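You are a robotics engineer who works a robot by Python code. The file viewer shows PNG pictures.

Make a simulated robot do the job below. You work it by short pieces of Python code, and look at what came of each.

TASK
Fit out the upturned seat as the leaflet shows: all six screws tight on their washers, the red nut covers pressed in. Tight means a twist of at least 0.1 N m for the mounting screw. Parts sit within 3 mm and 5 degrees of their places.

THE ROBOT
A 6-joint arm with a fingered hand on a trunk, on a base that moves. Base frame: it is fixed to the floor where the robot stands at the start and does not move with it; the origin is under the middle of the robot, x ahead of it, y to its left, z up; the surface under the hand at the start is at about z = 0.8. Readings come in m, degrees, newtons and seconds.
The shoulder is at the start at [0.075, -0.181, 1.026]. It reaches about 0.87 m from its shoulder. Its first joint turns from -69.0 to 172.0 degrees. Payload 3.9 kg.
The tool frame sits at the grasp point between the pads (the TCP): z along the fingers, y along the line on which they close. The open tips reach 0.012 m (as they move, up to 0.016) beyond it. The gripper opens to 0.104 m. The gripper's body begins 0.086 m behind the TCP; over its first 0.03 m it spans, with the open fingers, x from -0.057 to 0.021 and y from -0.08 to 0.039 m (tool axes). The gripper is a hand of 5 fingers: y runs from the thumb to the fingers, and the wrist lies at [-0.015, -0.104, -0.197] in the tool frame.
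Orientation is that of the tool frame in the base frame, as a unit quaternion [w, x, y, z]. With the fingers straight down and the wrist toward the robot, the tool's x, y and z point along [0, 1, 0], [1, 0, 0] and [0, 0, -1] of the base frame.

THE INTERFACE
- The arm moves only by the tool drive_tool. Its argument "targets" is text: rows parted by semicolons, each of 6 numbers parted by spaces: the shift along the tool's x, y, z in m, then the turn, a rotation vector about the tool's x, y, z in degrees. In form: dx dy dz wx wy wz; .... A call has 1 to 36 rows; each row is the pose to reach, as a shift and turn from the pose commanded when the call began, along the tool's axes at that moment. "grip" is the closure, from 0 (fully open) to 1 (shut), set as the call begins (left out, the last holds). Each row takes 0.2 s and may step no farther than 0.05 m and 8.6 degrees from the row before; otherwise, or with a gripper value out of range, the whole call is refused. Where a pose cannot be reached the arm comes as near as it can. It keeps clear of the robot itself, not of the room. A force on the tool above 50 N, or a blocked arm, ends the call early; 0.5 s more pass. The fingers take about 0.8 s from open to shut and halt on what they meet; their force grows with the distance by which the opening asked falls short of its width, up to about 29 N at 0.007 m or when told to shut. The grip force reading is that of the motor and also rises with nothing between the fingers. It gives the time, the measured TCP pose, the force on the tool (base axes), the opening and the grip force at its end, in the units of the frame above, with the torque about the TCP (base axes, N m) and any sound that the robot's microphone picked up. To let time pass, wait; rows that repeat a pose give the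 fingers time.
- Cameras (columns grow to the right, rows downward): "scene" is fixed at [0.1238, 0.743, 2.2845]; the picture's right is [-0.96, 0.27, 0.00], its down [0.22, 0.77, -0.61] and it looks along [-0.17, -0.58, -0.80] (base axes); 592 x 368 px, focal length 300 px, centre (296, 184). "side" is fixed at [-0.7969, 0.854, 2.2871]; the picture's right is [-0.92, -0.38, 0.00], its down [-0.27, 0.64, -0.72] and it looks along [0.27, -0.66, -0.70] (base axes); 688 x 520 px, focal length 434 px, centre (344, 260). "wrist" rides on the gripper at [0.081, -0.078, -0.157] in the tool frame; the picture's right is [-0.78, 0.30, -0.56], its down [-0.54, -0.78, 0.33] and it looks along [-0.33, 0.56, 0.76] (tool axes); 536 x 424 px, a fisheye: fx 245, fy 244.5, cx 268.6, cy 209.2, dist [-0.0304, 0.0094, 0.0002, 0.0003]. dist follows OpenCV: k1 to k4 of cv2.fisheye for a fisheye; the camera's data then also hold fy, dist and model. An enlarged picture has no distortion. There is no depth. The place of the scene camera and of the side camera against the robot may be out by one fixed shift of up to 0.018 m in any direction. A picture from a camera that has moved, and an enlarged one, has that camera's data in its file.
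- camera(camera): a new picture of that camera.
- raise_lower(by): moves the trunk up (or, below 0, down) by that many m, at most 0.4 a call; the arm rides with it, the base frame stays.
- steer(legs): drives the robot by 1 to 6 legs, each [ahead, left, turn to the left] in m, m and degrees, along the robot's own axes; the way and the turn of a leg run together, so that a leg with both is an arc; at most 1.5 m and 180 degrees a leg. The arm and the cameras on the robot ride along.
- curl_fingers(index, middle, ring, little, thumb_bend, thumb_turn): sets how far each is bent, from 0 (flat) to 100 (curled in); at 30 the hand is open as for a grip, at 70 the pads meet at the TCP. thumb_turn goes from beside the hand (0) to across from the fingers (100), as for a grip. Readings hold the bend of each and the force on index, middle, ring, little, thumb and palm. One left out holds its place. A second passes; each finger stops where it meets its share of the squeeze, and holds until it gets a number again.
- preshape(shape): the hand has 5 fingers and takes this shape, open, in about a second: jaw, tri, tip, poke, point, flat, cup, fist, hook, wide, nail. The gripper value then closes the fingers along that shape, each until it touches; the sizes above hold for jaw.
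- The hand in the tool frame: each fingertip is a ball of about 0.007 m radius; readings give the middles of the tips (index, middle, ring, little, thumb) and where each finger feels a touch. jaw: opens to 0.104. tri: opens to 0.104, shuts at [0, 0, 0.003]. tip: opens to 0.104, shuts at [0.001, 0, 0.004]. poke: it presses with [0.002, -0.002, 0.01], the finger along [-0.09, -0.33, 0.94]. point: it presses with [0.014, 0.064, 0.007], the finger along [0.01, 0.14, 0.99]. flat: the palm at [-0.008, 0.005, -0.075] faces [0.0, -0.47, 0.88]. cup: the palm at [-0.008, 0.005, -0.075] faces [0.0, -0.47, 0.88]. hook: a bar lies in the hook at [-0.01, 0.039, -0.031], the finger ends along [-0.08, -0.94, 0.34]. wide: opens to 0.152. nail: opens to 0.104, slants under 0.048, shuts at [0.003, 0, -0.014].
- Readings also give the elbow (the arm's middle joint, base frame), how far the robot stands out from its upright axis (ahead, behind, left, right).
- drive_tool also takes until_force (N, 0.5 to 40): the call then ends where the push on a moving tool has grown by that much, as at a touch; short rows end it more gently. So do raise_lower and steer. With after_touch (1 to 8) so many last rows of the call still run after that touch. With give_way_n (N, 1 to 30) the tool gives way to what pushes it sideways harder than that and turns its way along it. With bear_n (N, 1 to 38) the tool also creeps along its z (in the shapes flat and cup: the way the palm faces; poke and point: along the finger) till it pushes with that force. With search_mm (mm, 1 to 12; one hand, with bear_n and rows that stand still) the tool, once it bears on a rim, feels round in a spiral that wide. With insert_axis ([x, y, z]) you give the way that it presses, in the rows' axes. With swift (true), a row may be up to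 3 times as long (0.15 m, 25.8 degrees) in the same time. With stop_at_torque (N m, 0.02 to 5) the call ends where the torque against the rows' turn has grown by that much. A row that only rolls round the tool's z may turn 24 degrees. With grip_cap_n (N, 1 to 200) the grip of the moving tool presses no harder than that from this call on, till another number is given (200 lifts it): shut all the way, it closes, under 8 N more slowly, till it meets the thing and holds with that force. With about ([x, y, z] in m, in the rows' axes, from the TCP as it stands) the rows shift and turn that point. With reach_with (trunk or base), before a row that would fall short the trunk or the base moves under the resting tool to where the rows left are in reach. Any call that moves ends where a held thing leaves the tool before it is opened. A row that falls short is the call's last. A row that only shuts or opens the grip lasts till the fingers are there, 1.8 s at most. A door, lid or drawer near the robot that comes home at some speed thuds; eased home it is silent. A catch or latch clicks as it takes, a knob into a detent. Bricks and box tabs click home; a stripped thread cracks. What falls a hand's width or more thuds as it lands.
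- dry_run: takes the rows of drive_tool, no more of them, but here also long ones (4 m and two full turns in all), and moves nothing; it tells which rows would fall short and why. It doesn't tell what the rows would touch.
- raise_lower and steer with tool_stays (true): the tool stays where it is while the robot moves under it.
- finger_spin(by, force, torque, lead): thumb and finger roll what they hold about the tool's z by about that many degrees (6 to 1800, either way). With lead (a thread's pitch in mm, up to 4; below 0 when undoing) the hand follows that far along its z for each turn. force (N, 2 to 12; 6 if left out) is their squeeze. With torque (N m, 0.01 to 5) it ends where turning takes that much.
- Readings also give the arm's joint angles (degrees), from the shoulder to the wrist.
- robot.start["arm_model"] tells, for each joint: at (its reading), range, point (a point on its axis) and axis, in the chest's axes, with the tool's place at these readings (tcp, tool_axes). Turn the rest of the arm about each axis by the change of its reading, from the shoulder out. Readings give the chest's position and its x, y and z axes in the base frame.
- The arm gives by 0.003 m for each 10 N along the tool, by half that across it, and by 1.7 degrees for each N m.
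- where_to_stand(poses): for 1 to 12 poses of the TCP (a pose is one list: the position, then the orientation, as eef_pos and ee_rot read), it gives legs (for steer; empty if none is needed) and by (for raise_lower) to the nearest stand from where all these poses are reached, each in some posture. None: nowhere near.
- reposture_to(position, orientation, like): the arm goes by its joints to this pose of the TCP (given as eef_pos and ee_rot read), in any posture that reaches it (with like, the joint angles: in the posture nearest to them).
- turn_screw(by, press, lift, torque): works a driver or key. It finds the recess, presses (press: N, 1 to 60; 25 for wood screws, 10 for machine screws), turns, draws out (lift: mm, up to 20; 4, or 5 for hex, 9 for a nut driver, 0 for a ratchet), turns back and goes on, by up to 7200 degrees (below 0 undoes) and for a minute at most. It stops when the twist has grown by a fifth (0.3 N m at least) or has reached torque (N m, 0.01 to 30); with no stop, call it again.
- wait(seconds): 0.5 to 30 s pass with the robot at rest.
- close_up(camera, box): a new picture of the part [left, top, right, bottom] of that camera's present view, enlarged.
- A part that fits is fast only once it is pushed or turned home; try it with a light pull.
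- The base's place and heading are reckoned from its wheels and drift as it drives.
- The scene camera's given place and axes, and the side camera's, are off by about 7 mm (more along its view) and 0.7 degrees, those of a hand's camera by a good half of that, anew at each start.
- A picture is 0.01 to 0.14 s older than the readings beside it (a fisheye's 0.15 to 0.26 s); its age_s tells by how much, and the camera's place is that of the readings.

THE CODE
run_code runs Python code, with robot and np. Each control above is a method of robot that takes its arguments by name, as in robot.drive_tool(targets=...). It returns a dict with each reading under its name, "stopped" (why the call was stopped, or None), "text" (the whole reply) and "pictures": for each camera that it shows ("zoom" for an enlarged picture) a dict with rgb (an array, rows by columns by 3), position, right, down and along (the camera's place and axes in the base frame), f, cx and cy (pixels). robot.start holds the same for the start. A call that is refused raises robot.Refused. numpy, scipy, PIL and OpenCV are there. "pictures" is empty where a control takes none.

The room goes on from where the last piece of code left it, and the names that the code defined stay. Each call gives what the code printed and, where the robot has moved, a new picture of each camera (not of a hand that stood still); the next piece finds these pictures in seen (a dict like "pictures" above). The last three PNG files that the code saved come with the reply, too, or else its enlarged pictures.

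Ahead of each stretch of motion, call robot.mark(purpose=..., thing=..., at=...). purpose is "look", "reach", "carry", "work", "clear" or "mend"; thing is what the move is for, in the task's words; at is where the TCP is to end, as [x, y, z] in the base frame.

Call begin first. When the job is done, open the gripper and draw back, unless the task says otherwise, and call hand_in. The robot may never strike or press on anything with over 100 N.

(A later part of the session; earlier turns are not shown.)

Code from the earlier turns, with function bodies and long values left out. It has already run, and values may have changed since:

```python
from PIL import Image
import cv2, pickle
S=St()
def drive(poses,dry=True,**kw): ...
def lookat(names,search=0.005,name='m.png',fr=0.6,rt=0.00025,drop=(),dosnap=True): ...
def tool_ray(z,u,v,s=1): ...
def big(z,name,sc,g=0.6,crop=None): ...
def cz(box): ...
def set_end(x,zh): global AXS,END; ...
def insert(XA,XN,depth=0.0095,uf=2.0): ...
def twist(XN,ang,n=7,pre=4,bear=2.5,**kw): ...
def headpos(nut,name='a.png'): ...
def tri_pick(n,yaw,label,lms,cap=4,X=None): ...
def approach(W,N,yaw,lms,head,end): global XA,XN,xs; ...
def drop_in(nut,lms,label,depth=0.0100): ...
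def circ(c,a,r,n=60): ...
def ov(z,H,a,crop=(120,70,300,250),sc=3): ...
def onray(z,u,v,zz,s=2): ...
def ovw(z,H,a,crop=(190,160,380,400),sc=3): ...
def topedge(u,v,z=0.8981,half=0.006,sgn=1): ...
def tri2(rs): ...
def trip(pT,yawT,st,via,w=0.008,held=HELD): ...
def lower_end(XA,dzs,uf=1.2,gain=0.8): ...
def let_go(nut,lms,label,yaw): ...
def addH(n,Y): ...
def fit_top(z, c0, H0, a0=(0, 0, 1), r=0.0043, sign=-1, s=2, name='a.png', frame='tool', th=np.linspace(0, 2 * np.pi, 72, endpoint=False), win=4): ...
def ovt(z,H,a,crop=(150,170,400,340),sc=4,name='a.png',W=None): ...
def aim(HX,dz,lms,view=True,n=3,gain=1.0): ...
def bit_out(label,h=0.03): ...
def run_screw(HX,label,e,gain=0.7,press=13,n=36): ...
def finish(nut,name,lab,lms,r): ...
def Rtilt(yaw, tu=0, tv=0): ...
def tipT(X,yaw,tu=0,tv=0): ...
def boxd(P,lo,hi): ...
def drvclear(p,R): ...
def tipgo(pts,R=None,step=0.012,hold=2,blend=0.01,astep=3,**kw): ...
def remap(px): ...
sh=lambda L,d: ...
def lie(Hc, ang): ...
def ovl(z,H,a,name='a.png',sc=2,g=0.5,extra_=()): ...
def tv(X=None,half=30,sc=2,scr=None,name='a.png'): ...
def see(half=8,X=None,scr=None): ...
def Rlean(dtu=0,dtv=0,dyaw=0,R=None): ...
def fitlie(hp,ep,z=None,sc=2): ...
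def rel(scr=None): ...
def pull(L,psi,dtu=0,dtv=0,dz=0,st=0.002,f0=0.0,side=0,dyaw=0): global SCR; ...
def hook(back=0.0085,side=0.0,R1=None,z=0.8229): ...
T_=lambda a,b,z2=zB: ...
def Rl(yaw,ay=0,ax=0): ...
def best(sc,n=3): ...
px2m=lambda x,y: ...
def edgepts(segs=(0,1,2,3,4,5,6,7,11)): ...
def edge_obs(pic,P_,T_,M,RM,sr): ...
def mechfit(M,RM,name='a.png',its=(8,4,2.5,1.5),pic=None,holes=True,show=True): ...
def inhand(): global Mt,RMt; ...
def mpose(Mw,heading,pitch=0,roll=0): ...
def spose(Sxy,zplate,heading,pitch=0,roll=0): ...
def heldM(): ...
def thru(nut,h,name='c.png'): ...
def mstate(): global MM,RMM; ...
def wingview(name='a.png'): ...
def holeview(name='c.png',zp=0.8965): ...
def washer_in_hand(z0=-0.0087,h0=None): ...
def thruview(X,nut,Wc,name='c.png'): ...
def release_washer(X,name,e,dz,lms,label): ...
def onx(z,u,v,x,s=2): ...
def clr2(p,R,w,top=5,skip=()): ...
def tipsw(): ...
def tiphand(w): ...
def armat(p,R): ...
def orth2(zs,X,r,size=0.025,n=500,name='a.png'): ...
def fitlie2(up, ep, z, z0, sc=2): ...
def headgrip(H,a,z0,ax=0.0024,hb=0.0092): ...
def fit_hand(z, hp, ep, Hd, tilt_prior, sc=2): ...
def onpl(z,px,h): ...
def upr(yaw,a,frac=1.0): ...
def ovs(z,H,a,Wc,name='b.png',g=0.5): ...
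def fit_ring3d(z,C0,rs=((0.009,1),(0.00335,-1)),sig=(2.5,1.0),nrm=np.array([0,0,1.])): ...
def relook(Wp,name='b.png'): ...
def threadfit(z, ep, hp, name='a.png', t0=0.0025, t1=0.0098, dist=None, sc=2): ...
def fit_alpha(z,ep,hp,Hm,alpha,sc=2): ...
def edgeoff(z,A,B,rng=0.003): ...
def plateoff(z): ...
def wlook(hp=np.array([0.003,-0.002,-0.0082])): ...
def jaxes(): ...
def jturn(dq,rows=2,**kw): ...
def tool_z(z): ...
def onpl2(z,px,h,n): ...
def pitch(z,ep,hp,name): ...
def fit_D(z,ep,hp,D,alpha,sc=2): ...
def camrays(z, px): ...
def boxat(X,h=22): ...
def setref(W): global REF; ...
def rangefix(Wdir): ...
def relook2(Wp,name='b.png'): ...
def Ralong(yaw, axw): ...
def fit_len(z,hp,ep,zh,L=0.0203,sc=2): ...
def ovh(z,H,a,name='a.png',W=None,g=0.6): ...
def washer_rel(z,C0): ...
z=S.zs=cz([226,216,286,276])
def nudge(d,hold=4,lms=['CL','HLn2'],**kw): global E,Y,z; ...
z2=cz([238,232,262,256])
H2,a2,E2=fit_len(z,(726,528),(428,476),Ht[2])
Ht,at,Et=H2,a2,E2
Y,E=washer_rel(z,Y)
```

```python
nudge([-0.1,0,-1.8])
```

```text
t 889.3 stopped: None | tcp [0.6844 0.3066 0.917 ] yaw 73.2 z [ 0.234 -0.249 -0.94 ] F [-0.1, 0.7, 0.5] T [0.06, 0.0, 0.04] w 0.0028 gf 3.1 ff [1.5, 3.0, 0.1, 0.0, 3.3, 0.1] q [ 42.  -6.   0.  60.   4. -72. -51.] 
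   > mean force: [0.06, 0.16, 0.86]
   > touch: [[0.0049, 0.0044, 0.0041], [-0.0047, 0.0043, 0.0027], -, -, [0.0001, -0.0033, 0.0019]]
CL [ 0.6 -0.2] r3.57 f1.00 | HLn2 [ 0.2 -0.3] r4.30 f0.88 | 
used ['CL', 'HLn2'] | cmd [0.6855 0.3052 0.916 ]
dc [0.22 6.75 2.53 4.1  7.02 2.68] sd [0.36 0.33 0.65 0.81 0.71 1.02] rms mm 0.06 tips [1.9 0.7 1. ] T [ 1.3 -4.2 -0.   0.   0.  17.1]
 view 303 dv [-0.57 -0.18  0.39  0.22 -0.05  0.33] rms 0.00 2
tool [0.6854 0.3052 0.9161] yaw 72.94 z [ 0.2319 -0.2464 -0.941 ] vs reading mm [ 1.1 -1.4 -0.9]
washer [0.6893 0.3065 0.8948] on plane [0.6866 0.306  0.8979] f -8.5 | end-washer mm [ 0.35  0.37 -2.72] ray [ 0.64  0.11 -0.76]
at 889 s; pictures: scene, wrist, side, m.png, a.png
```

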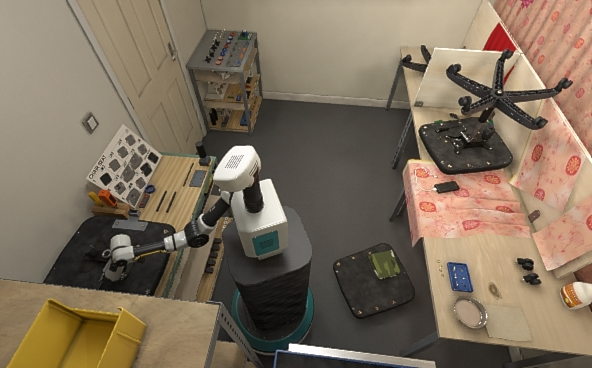

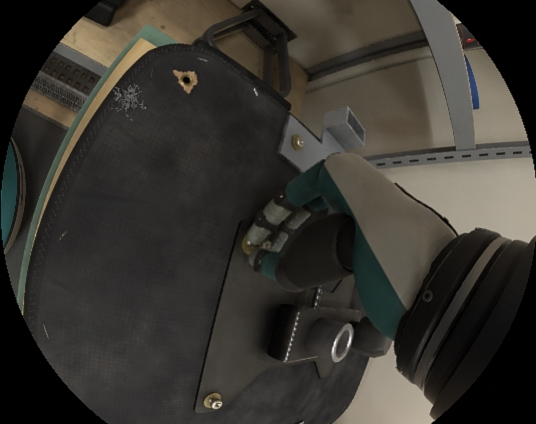

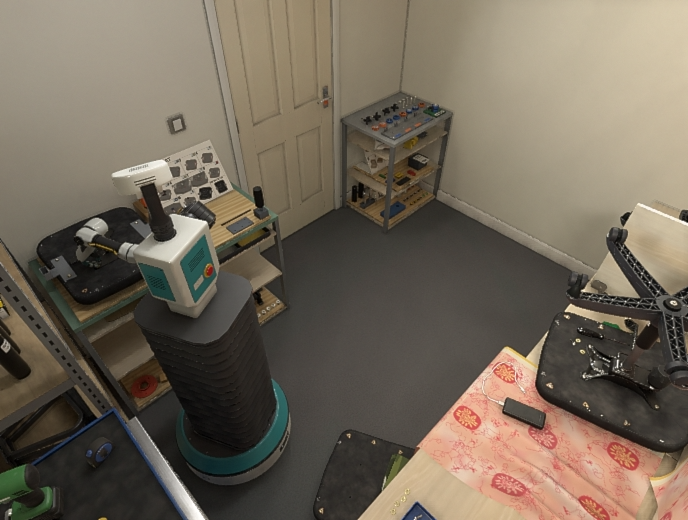

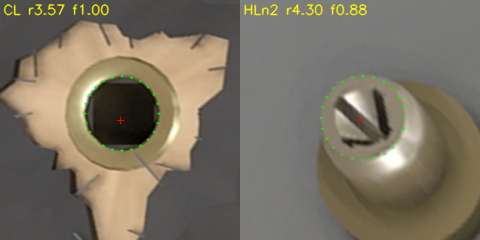

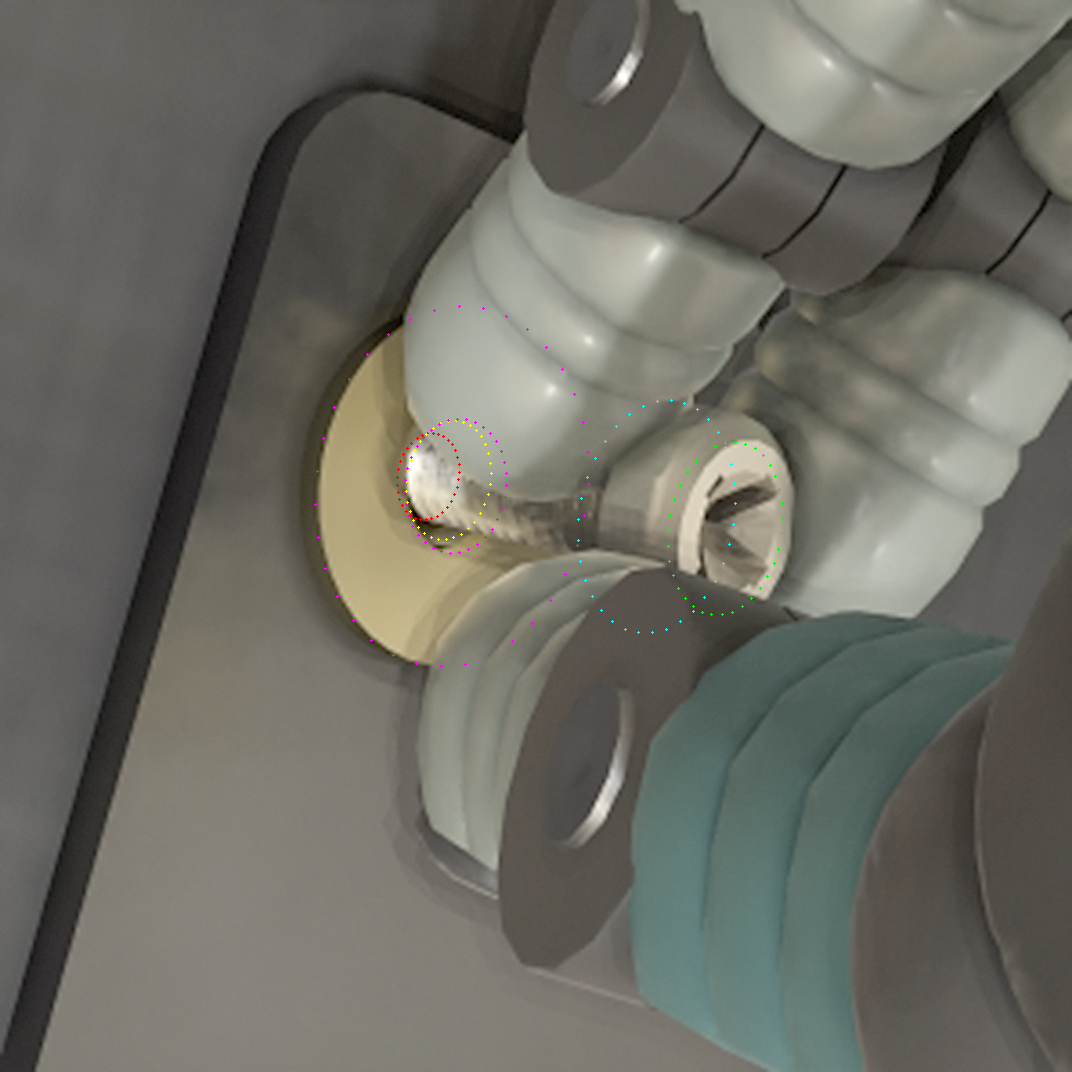

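```python
def crop(z,box,sc,name,g=0.6):
    v=np.clip(255*(z['rgb']/255.)**g,0,255).astype('uint8'); x0,y0,x1,y1=[b//2 for b in box]; v=cv2.resize(v[y0:y1,x0:x1],None,fx=sc,fy=sc,interpolation=cv2.INTER_CUBIC); 
    if name: Image.fromarray(v).save(name)
    return v
ims=[]
for k in range(4):
    zz=cz([226,216,286,276]); ims.append(zz['rgb'].astype('f4'))
zm=dict(zz); zm['rgb']=np.mean(ims,0)
crop(zm,(300,360,640,620),6,'b.png',g=0.9)
print(zz['rgb'].shape,np.abs(ims[0]-ims[1]).mean())
```

```text
(536, 536, 3) 4.478965
at 889 s; pictures: b.png
```

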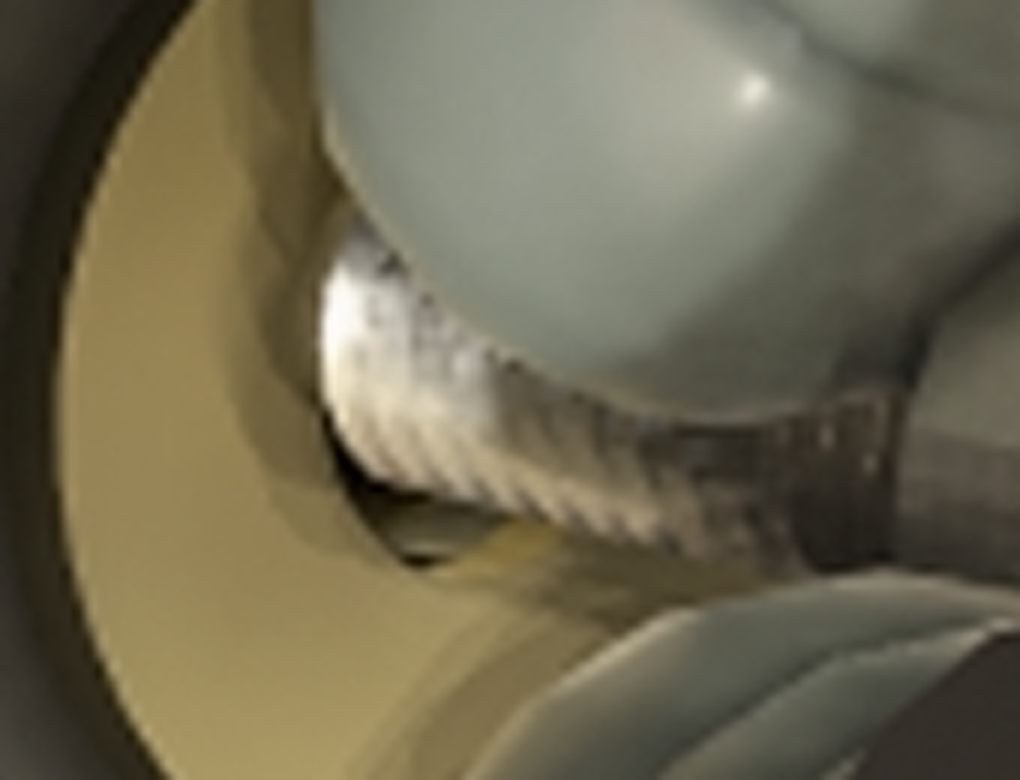

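```python
Ew=onray(z,436,470,0.8979); Wc=onray(z,455,485,0.8979); print('end on washer',Ew,'hole',Wc,(Ew-Wc)*1000)
Et=S.Rw.T@(Ew-S.pw); print('Et',Et*1000)
# head from length
o,d=tool_ray(z,737,526,2); d=d/np.linalg.norm(d); b=d@(o-Et); t=-b-np.sqrt(b*b-((o-Et)@(o-Et)-0.0203**2)); Ht=o+d*t; at=(Et-Ht)/0.0203; print('Ht',Ht*1000,at,S.Rw@at)
```

```text
end on washer [0.6851 0.3064 0.8979] hole [0.6866 0.306  0.8979] [-1.4558  0.3873  0.    ]
Et [ 5.8646  4.2867 16.7551]
Ht [-1.6708  0.5398 -1.7183] [0.3712 0.1846 0.91  ] [-0.0804  0.0354 -0.9961]
at 889 s; pictures: none, as the robot has not moved
```

```python
p0=S.pw.copy()
drive([(p0+[0,0,0.0008],S.Rw),(p0+[0.0003,-0.0001,0.0012],S.Rw),(p0+[0.0011,-0.0003,0.0012],S.Rw)]+[(p0+[0.0011,-0.0003,0.0012],S.Rw)]*4)
lookat(['CL','HLn2'])
z=S.zs=cz([226,216,286,276]); Y,E=washer_rel(z,np.array([0.6867,0.3061,0.8979])); ovh(z,Ht,at,W=Y)
crop(z,(300,360,640,620),6,'b.png',g=0.9);
```

```text
t 891.0 stopped: None | tcp [0.6849 0.3062 0.9172] yaw 73.2 z [ 0.234 -0.249 -0.94 ] F [-0.4, -0.6, 0.1] T [0.02, 0.02, -0.04] w 0.0027 gf 3.3 ff [1.4, 3.0, 0.0, 0.1, 3.1, 0.0] q [ 42.  -6.   0.  60.   4. -72. -51.] 
   > mean force: [0.11, 0.11, 0.03]
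   > touch: [[0.0049, 0.0042, 0.0039], [-0.005, 0.0052, 0.0026], -, -, [0.0006, -0.0039, 0.0018]]
CL [ 0.6 -0.1] r3.57 f1.00 | HLn2 [ 0.3 -0.2] r4.31 f0.86 | 
used ['CL', 'HLn2'] | cmd [0.6865 0.3049 0.9173]
dc [0.22 6.74 2.53 4.09 7.03 2.7 ] sd [0.36 0.33 0.65 0.81 0.71 1.02] rms mm 0.06 tips [1.9 0.7 1. ] T [ 1.2 -4.2 -0.   0.   0.  17.2]
 view 304 dv [-0.5  -0.1   0.26  0.16  0.12  0.3 ] rms 0.00 2
tool [0.686  0.3049 0.9162] yaw 72.94 z [ 0.2316 -0.2467 -0.941 ] vs reading mm [ 1.1 -1.4 -0.9]
washer [0.6895 0.3065 0.8943] on plane [0.6865 0.306  0.8979] f -10.7 | end-washer mm [-0.84  0.17  0.12] ray [ 0.64  0.11 -0.76]
at 891 s; pictures: scene, wrist, side, m.png, a.png, b.png
```

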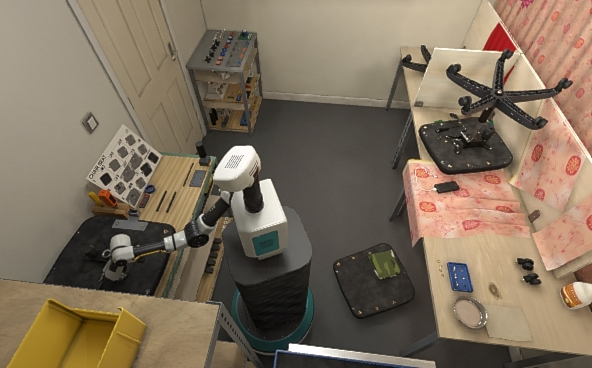

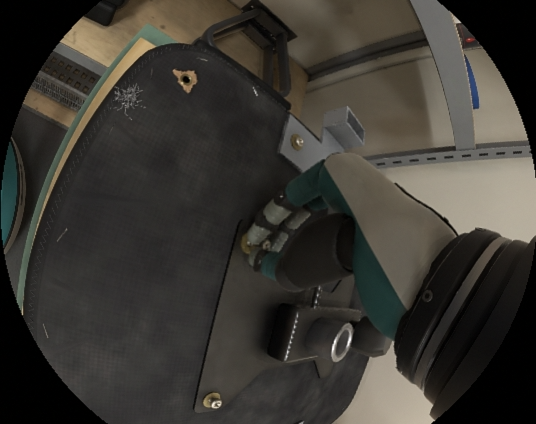

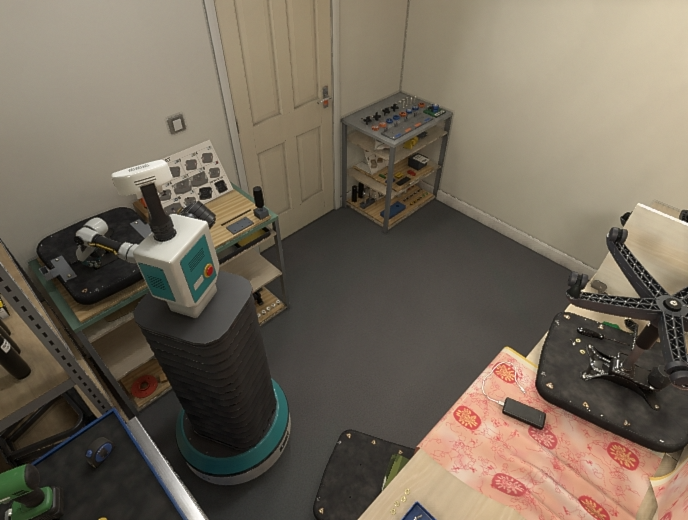

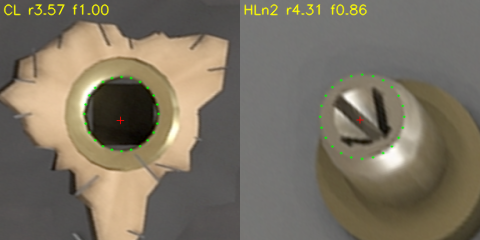

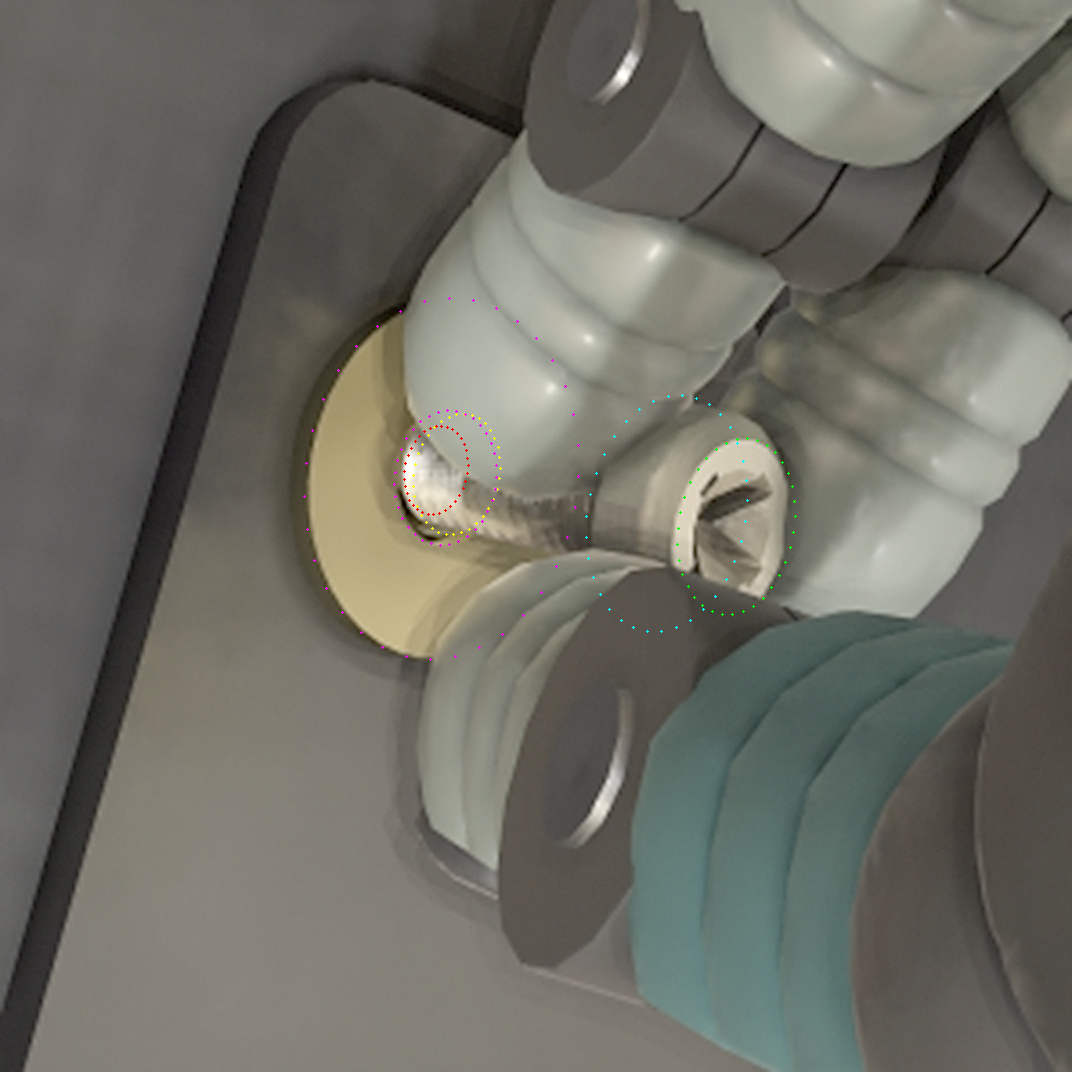

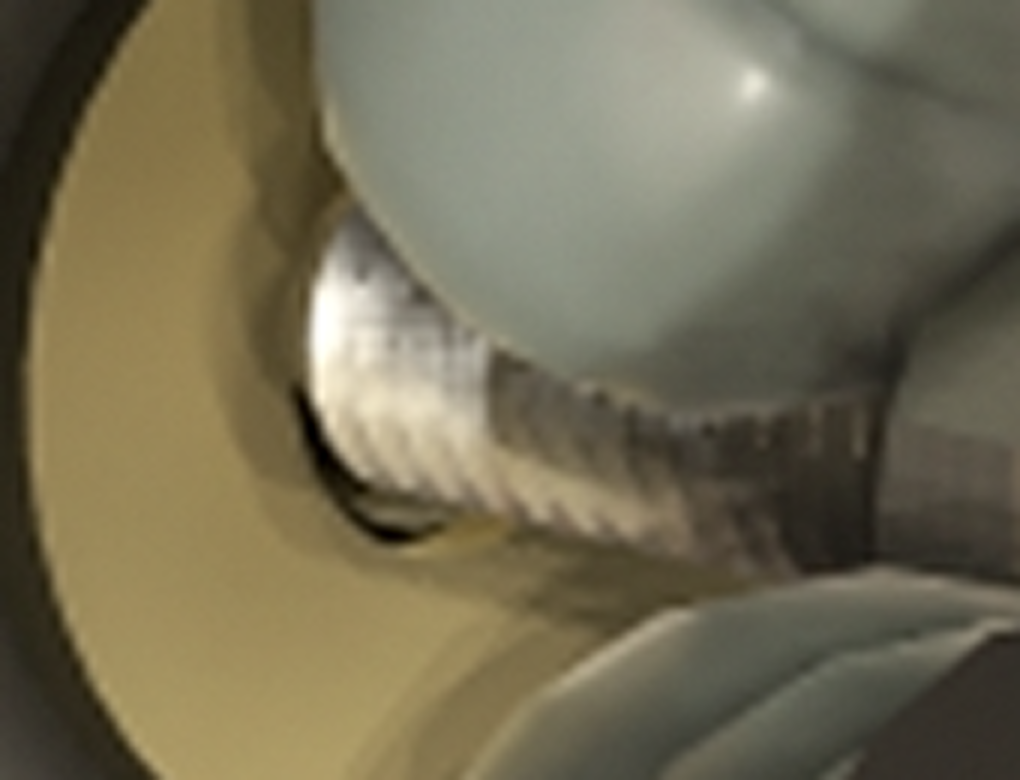

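```python
o,d=tool_ray(z,432,473,2); Et=o+d*((Et-o)@d/(d@d)+0.0002/np.linalg.norm(d)); o,d=tool_ray(z,732,526,2); Ht=o+d*((Ht-o)@d/(d@d)+0.0002/np.linalg.norm(d)); at=(Et-Ht)/np.linalg.norm(Et-Ht)
Y,E=washer_rel(z,np.array([0.6867,0.3061,0.8979]))
nudge([1.0,-0.1,0.2]); crop(z,(300,360,640,620),6,'b.png',g=0.9);
```

```text
washer [0.6895 0.3065 0.8943] on plane [0.6865 0.306  0.8979] f -10.7 | end-washer mm [-0.81 -0.   -0.15] ray [ 0.64  0.11 -0.76]
t 892.5 stopped: None | tcp [0.6875 0.3048 0.9184] yaw 73.2 z [ 0.234 -0.249 -0.94 ] F [0.0, 0.2, -0.9] T [0.02, 0.01, 0.01] w 0.0015 gf 3.4 ff [1.6, 3.2, 0.0, 0.1, 3.1, 0.1] q [ 42.  -6.   0.  60.   4. -72. -51.] 
   > mean force: [0.16, -0.32, 0.14]
   > touch: [[0.005, 0.0039, 0.0032], [-0.0041, 0.0057, 0.0027], -, -, [0.0008, -0.0042, 0.0025]]
CL [0.4 1. ] r3.61 f1.00 | HLn2 [1.3 1.4] r4.35 f0.88 | 
used ['CL', 'HLn2'] | cmd [0.687  0.3048 0.9164]
dc [0.22 6.74 2.51 4.12 7.   2.66] sd [0.36 0.33 0.65 0.81 0.71 1.02] rms mm 0.06 tips [1.9 0.7 1. ] T [ 1.2 -4.2 -0.   0.   0.  17.2]
 view 305 dv [-0.11 -0.19 -0.61 -0.8   1.39 -0.83] rms 0.01 2
tool [0.6875 0.3045 0.9166] yaw 73.00 z [ 0.2309 -0.2467 -0.9412] vs reading mm [ 0.  -0.3 -1.8]
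washer [0.6881 0.3061 0.8963] on plane [0.6867 0.3058 0.8979] f -16.4 | end-washer mm [ 0.46 -0.27  0.22] ray [ 0.64  0.11 -0.76]
at 893 s; pictures: scene, wrist, side, m.png, a.png, b.png
```

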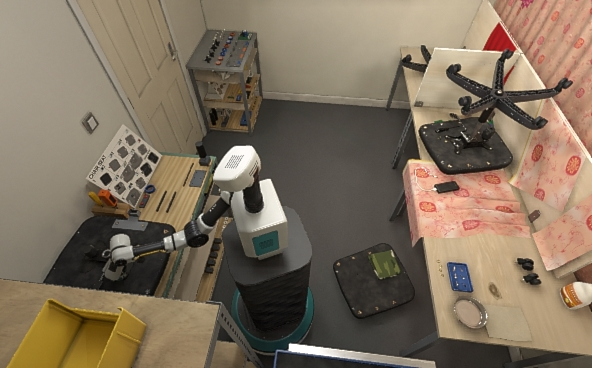

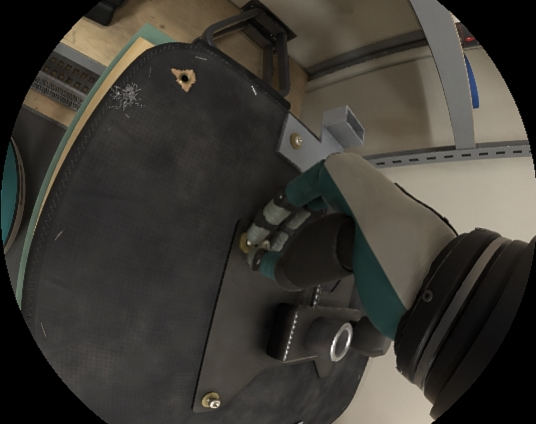

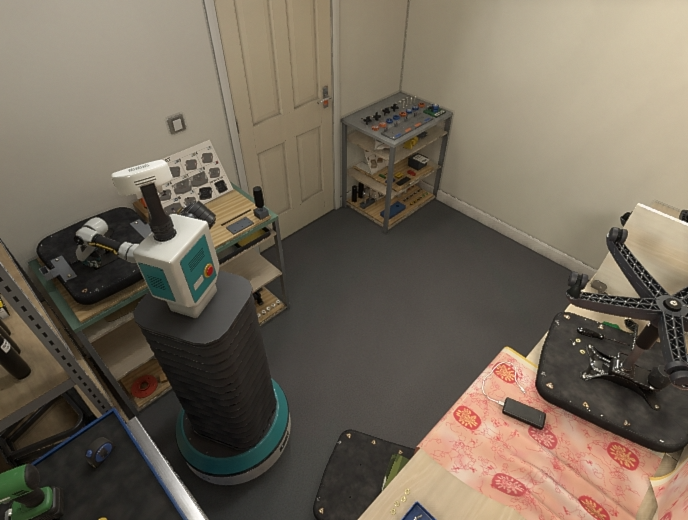

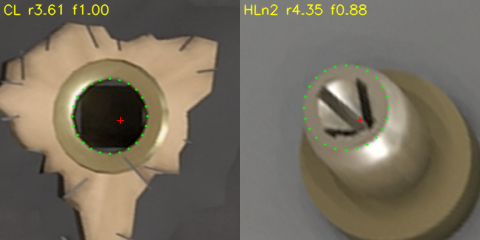

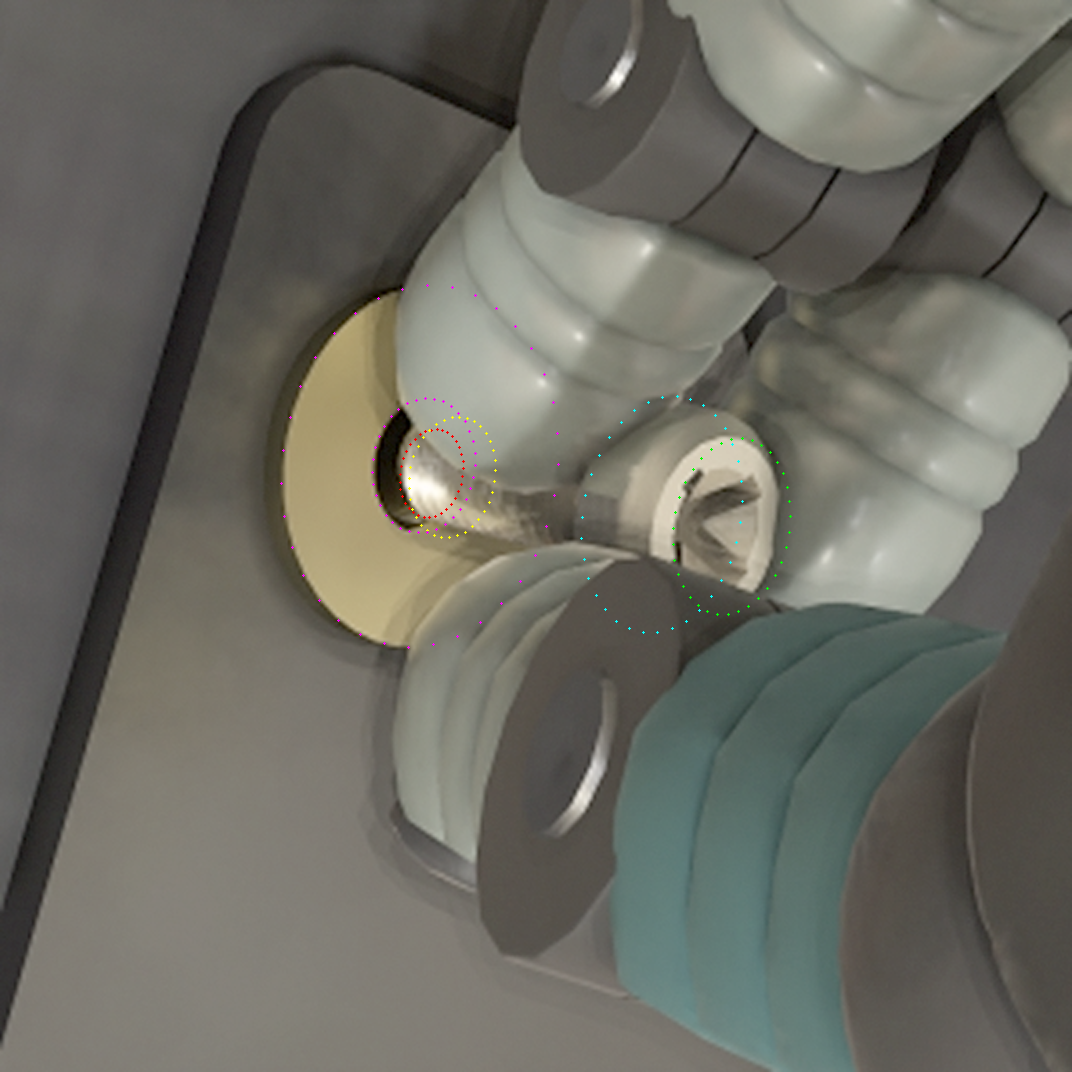

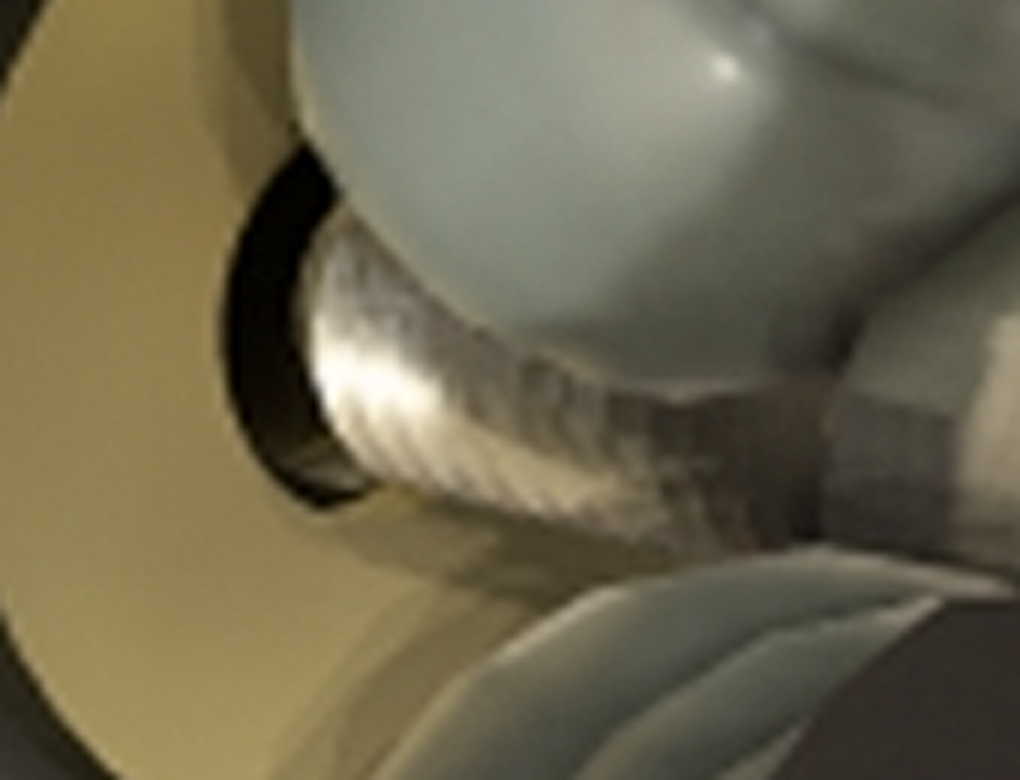

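```python
o,d=tool_ray(z,432,473,2); Et=o+d*((Et-o)@d/(d@d)+0.0005/np.linalg.norm(d))
o,d=tool_ray(z,714,522,2); d=d/np.linalg.norm(d); b=d@(o-Et); t=-b-np.sqrt(b*b-((o-Et)@(o-Et)-0.0203**2)); Ht=o+d*t; at=(Et-Ht)/0.0203; print('Ht',Ht*1000,at,S.Rw@at)
nudge([-0.3,0.2,-1.5]); crop(z,(300,360,640,620),6,'b.png',g=0.9);
```

```text
Ht [-0.6384  0.2768 -1.3582] [0.3131 0.2029 0.9278] [-0.0185  0.0341 -0.9992]
t 894.2 stopped: None | tcp [0.6865 0.3053 0.9162] yaw 73.2 z [ 0.234 -0.249 -0.94 ] F [-0.7, -0.4, 0.2] T [0.0, 0.03, -0.02] w 0.003 gf 2.5 ff [1.4, 3.3, 0.1, 0.0, 3.0, 0.0] q [ 42.  -6.   0.  60.   4. -72. -51.] 
   > mean force: [-0.34, 0.15, 0.01]
   > touch: [[0.0047, 0.0044, 0.0012], [-0.0044, 0.0051, 0.0032], -, -, [-0.0008, -0.004, 0.002]]
CL [-1.   1.2] r3.59 f1.00 | HLn2 [-0.8  1.4] r4.31 f0.89 | 
used ['CL', 'HLn2'] | cmd [0.6872 0.3047 0.9151]
dc [0.21 6.74 2.5  4.13 6.99 2.63] sd [0.36 0.33 0.65 0.81 0.7  1.02] rms mm 0.06 tips [1.9 0.7 1. ] T [ 1.2 -4.2 -0.   0.   0.  17. ]
 view 306 dv [ 0.7  -0.73 -0.21 -0.96 -0.67 -1.17] rms 0.00 2
tool [0.6872 0.3048 0.9148] yaw 72.90 z [ 0.2321 -0.2485 -0.9404] vs reading mm [ 0.7 -0.4 -1.4]
washer [0.6894 0.3067 0.8948] on plane [0.6867 0.3063 0.8979] f -12.0 | end-washer mm [ 0.52 -0.3  -1.96] ray [ 0.64  0.11 -0.76]
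at 894 s; pictures: scene, wrist, side, m.png, a.png, b.png
```

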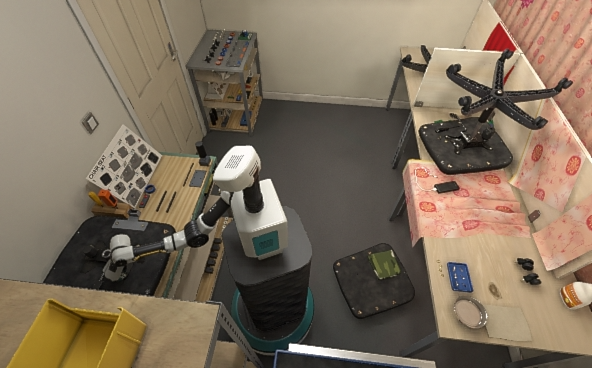

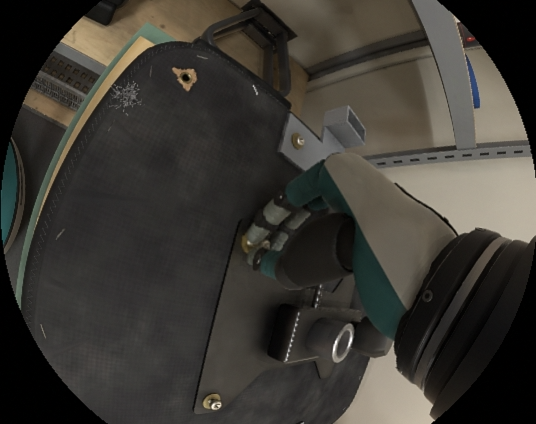

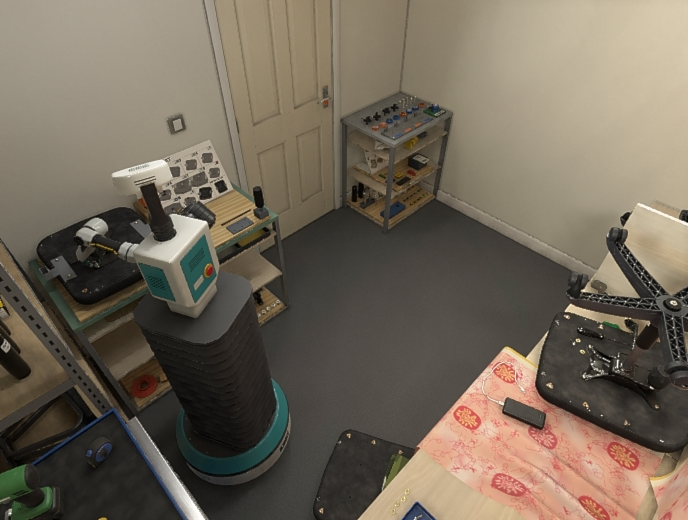

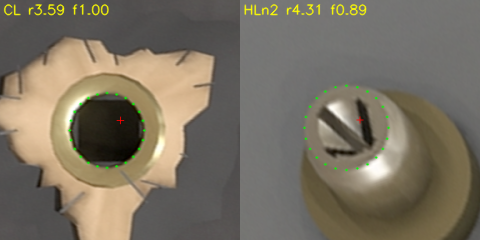

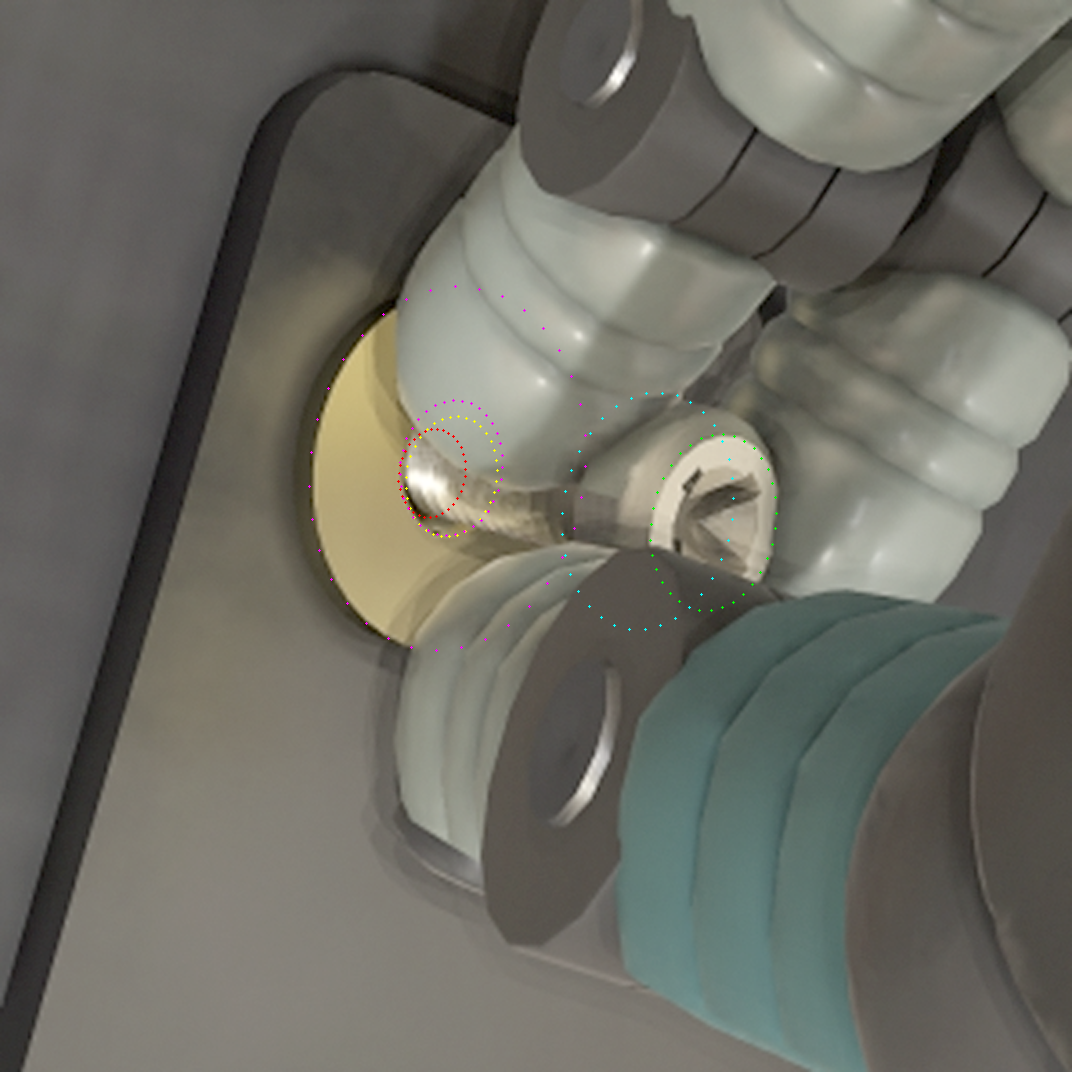

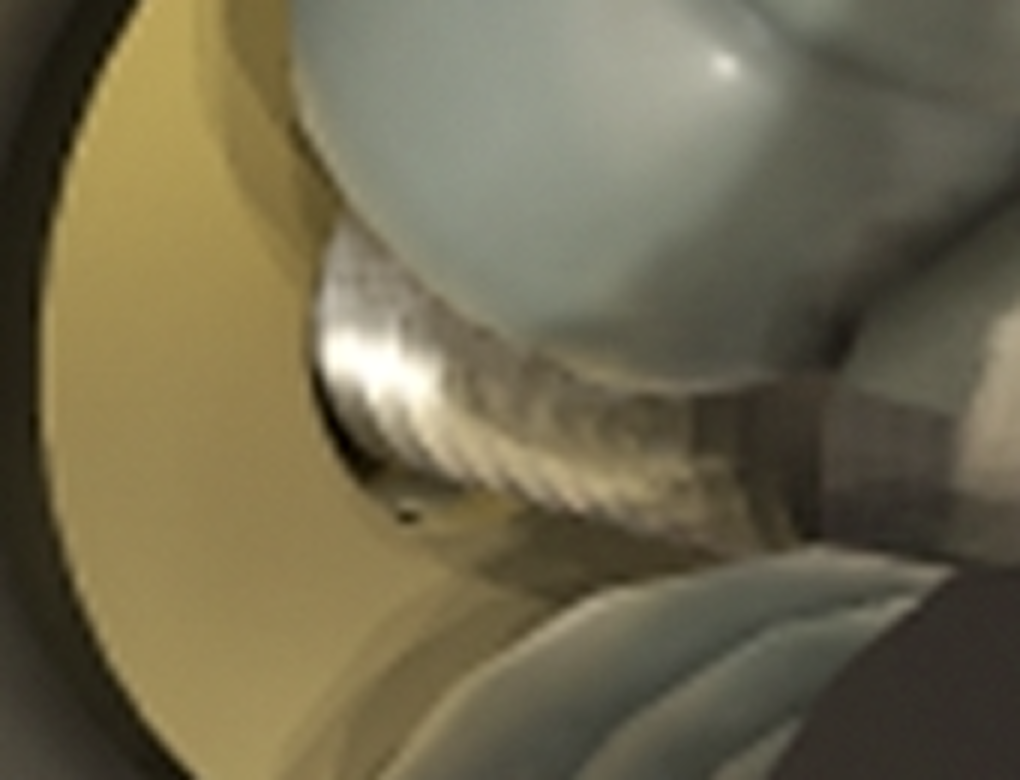

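```python
nudge([-0.1,0.1,-1.5]); crop(z,(300,360,640,620),6,'b.png',g=0.9); print(S.r['fingertips'])
```

```text
t 895.6 stopped: None | tcp [0.6858 0.3056 0.9137] yaw 73.2 z [ 0.234 -0.249 -0.94 ] F [0.4, 0.5, 0.2] T [0.04, 0.01, 0.02] w 0.0029 gf 3.1 ff [1.6, 2.9, 0.0, 0.0, 2.8, 0.0] q [ 42.  -6.   0.  60.   4. -71. -51.] 
   > mean force: [0.01, -0.12, -0.18]
   > touch: [[0.0052, 0.0043, 0.0015], [-0.0037, 0.0056, 0.0033], -, -, [0.0003, -0.0036, 0.0019]]
CL [-0.2 -1.1] r3.57 f1.00 | HLn2 [-1.1 -1.5] r4.28 f0.86 | 
used ['CL', 'HLn2'] | cmd [0.6871 0.3049 0.9133]
dc [0.21 6.75 2.52 4.11 7.01 2.67] sd [0.36 0.33 0.65 0.81 0.7  1.01] rms mm 0.06 tips [1.9 0.7 1. ] T [ 1.2 -4.2 -0.   0.   0.  17.1]
 view 307 dv [-0.    0.23  0.64  0.87 -1.24  0.86] rms 0.01 2
tool [0.6867 0.3051 0.9139] yaw 72.99 z [ 0.2314 -0.2464 -0.9412] vs reading mm [ 0.9 -0.5  0.2]
washer [0.7058 0.309  0.8742] on plane [0.6858 0.3056 0.8979] f -6.8 | end-washer mm [ 0.95  0.66 -2.92] ray [ 0.64  0.11 -0.76]
[[0.0088, 0.0074, 0.0035], [-0.0076, 0.0074, 0.004], [-0.0256, -0.006, -0.0614], [-0.0371, -0.0082, -0.0683], [0.0008, -0.0108, 0.0029]]
at 896 s; pictures: scene, wrist, side, m.png, a.png, b.png
```

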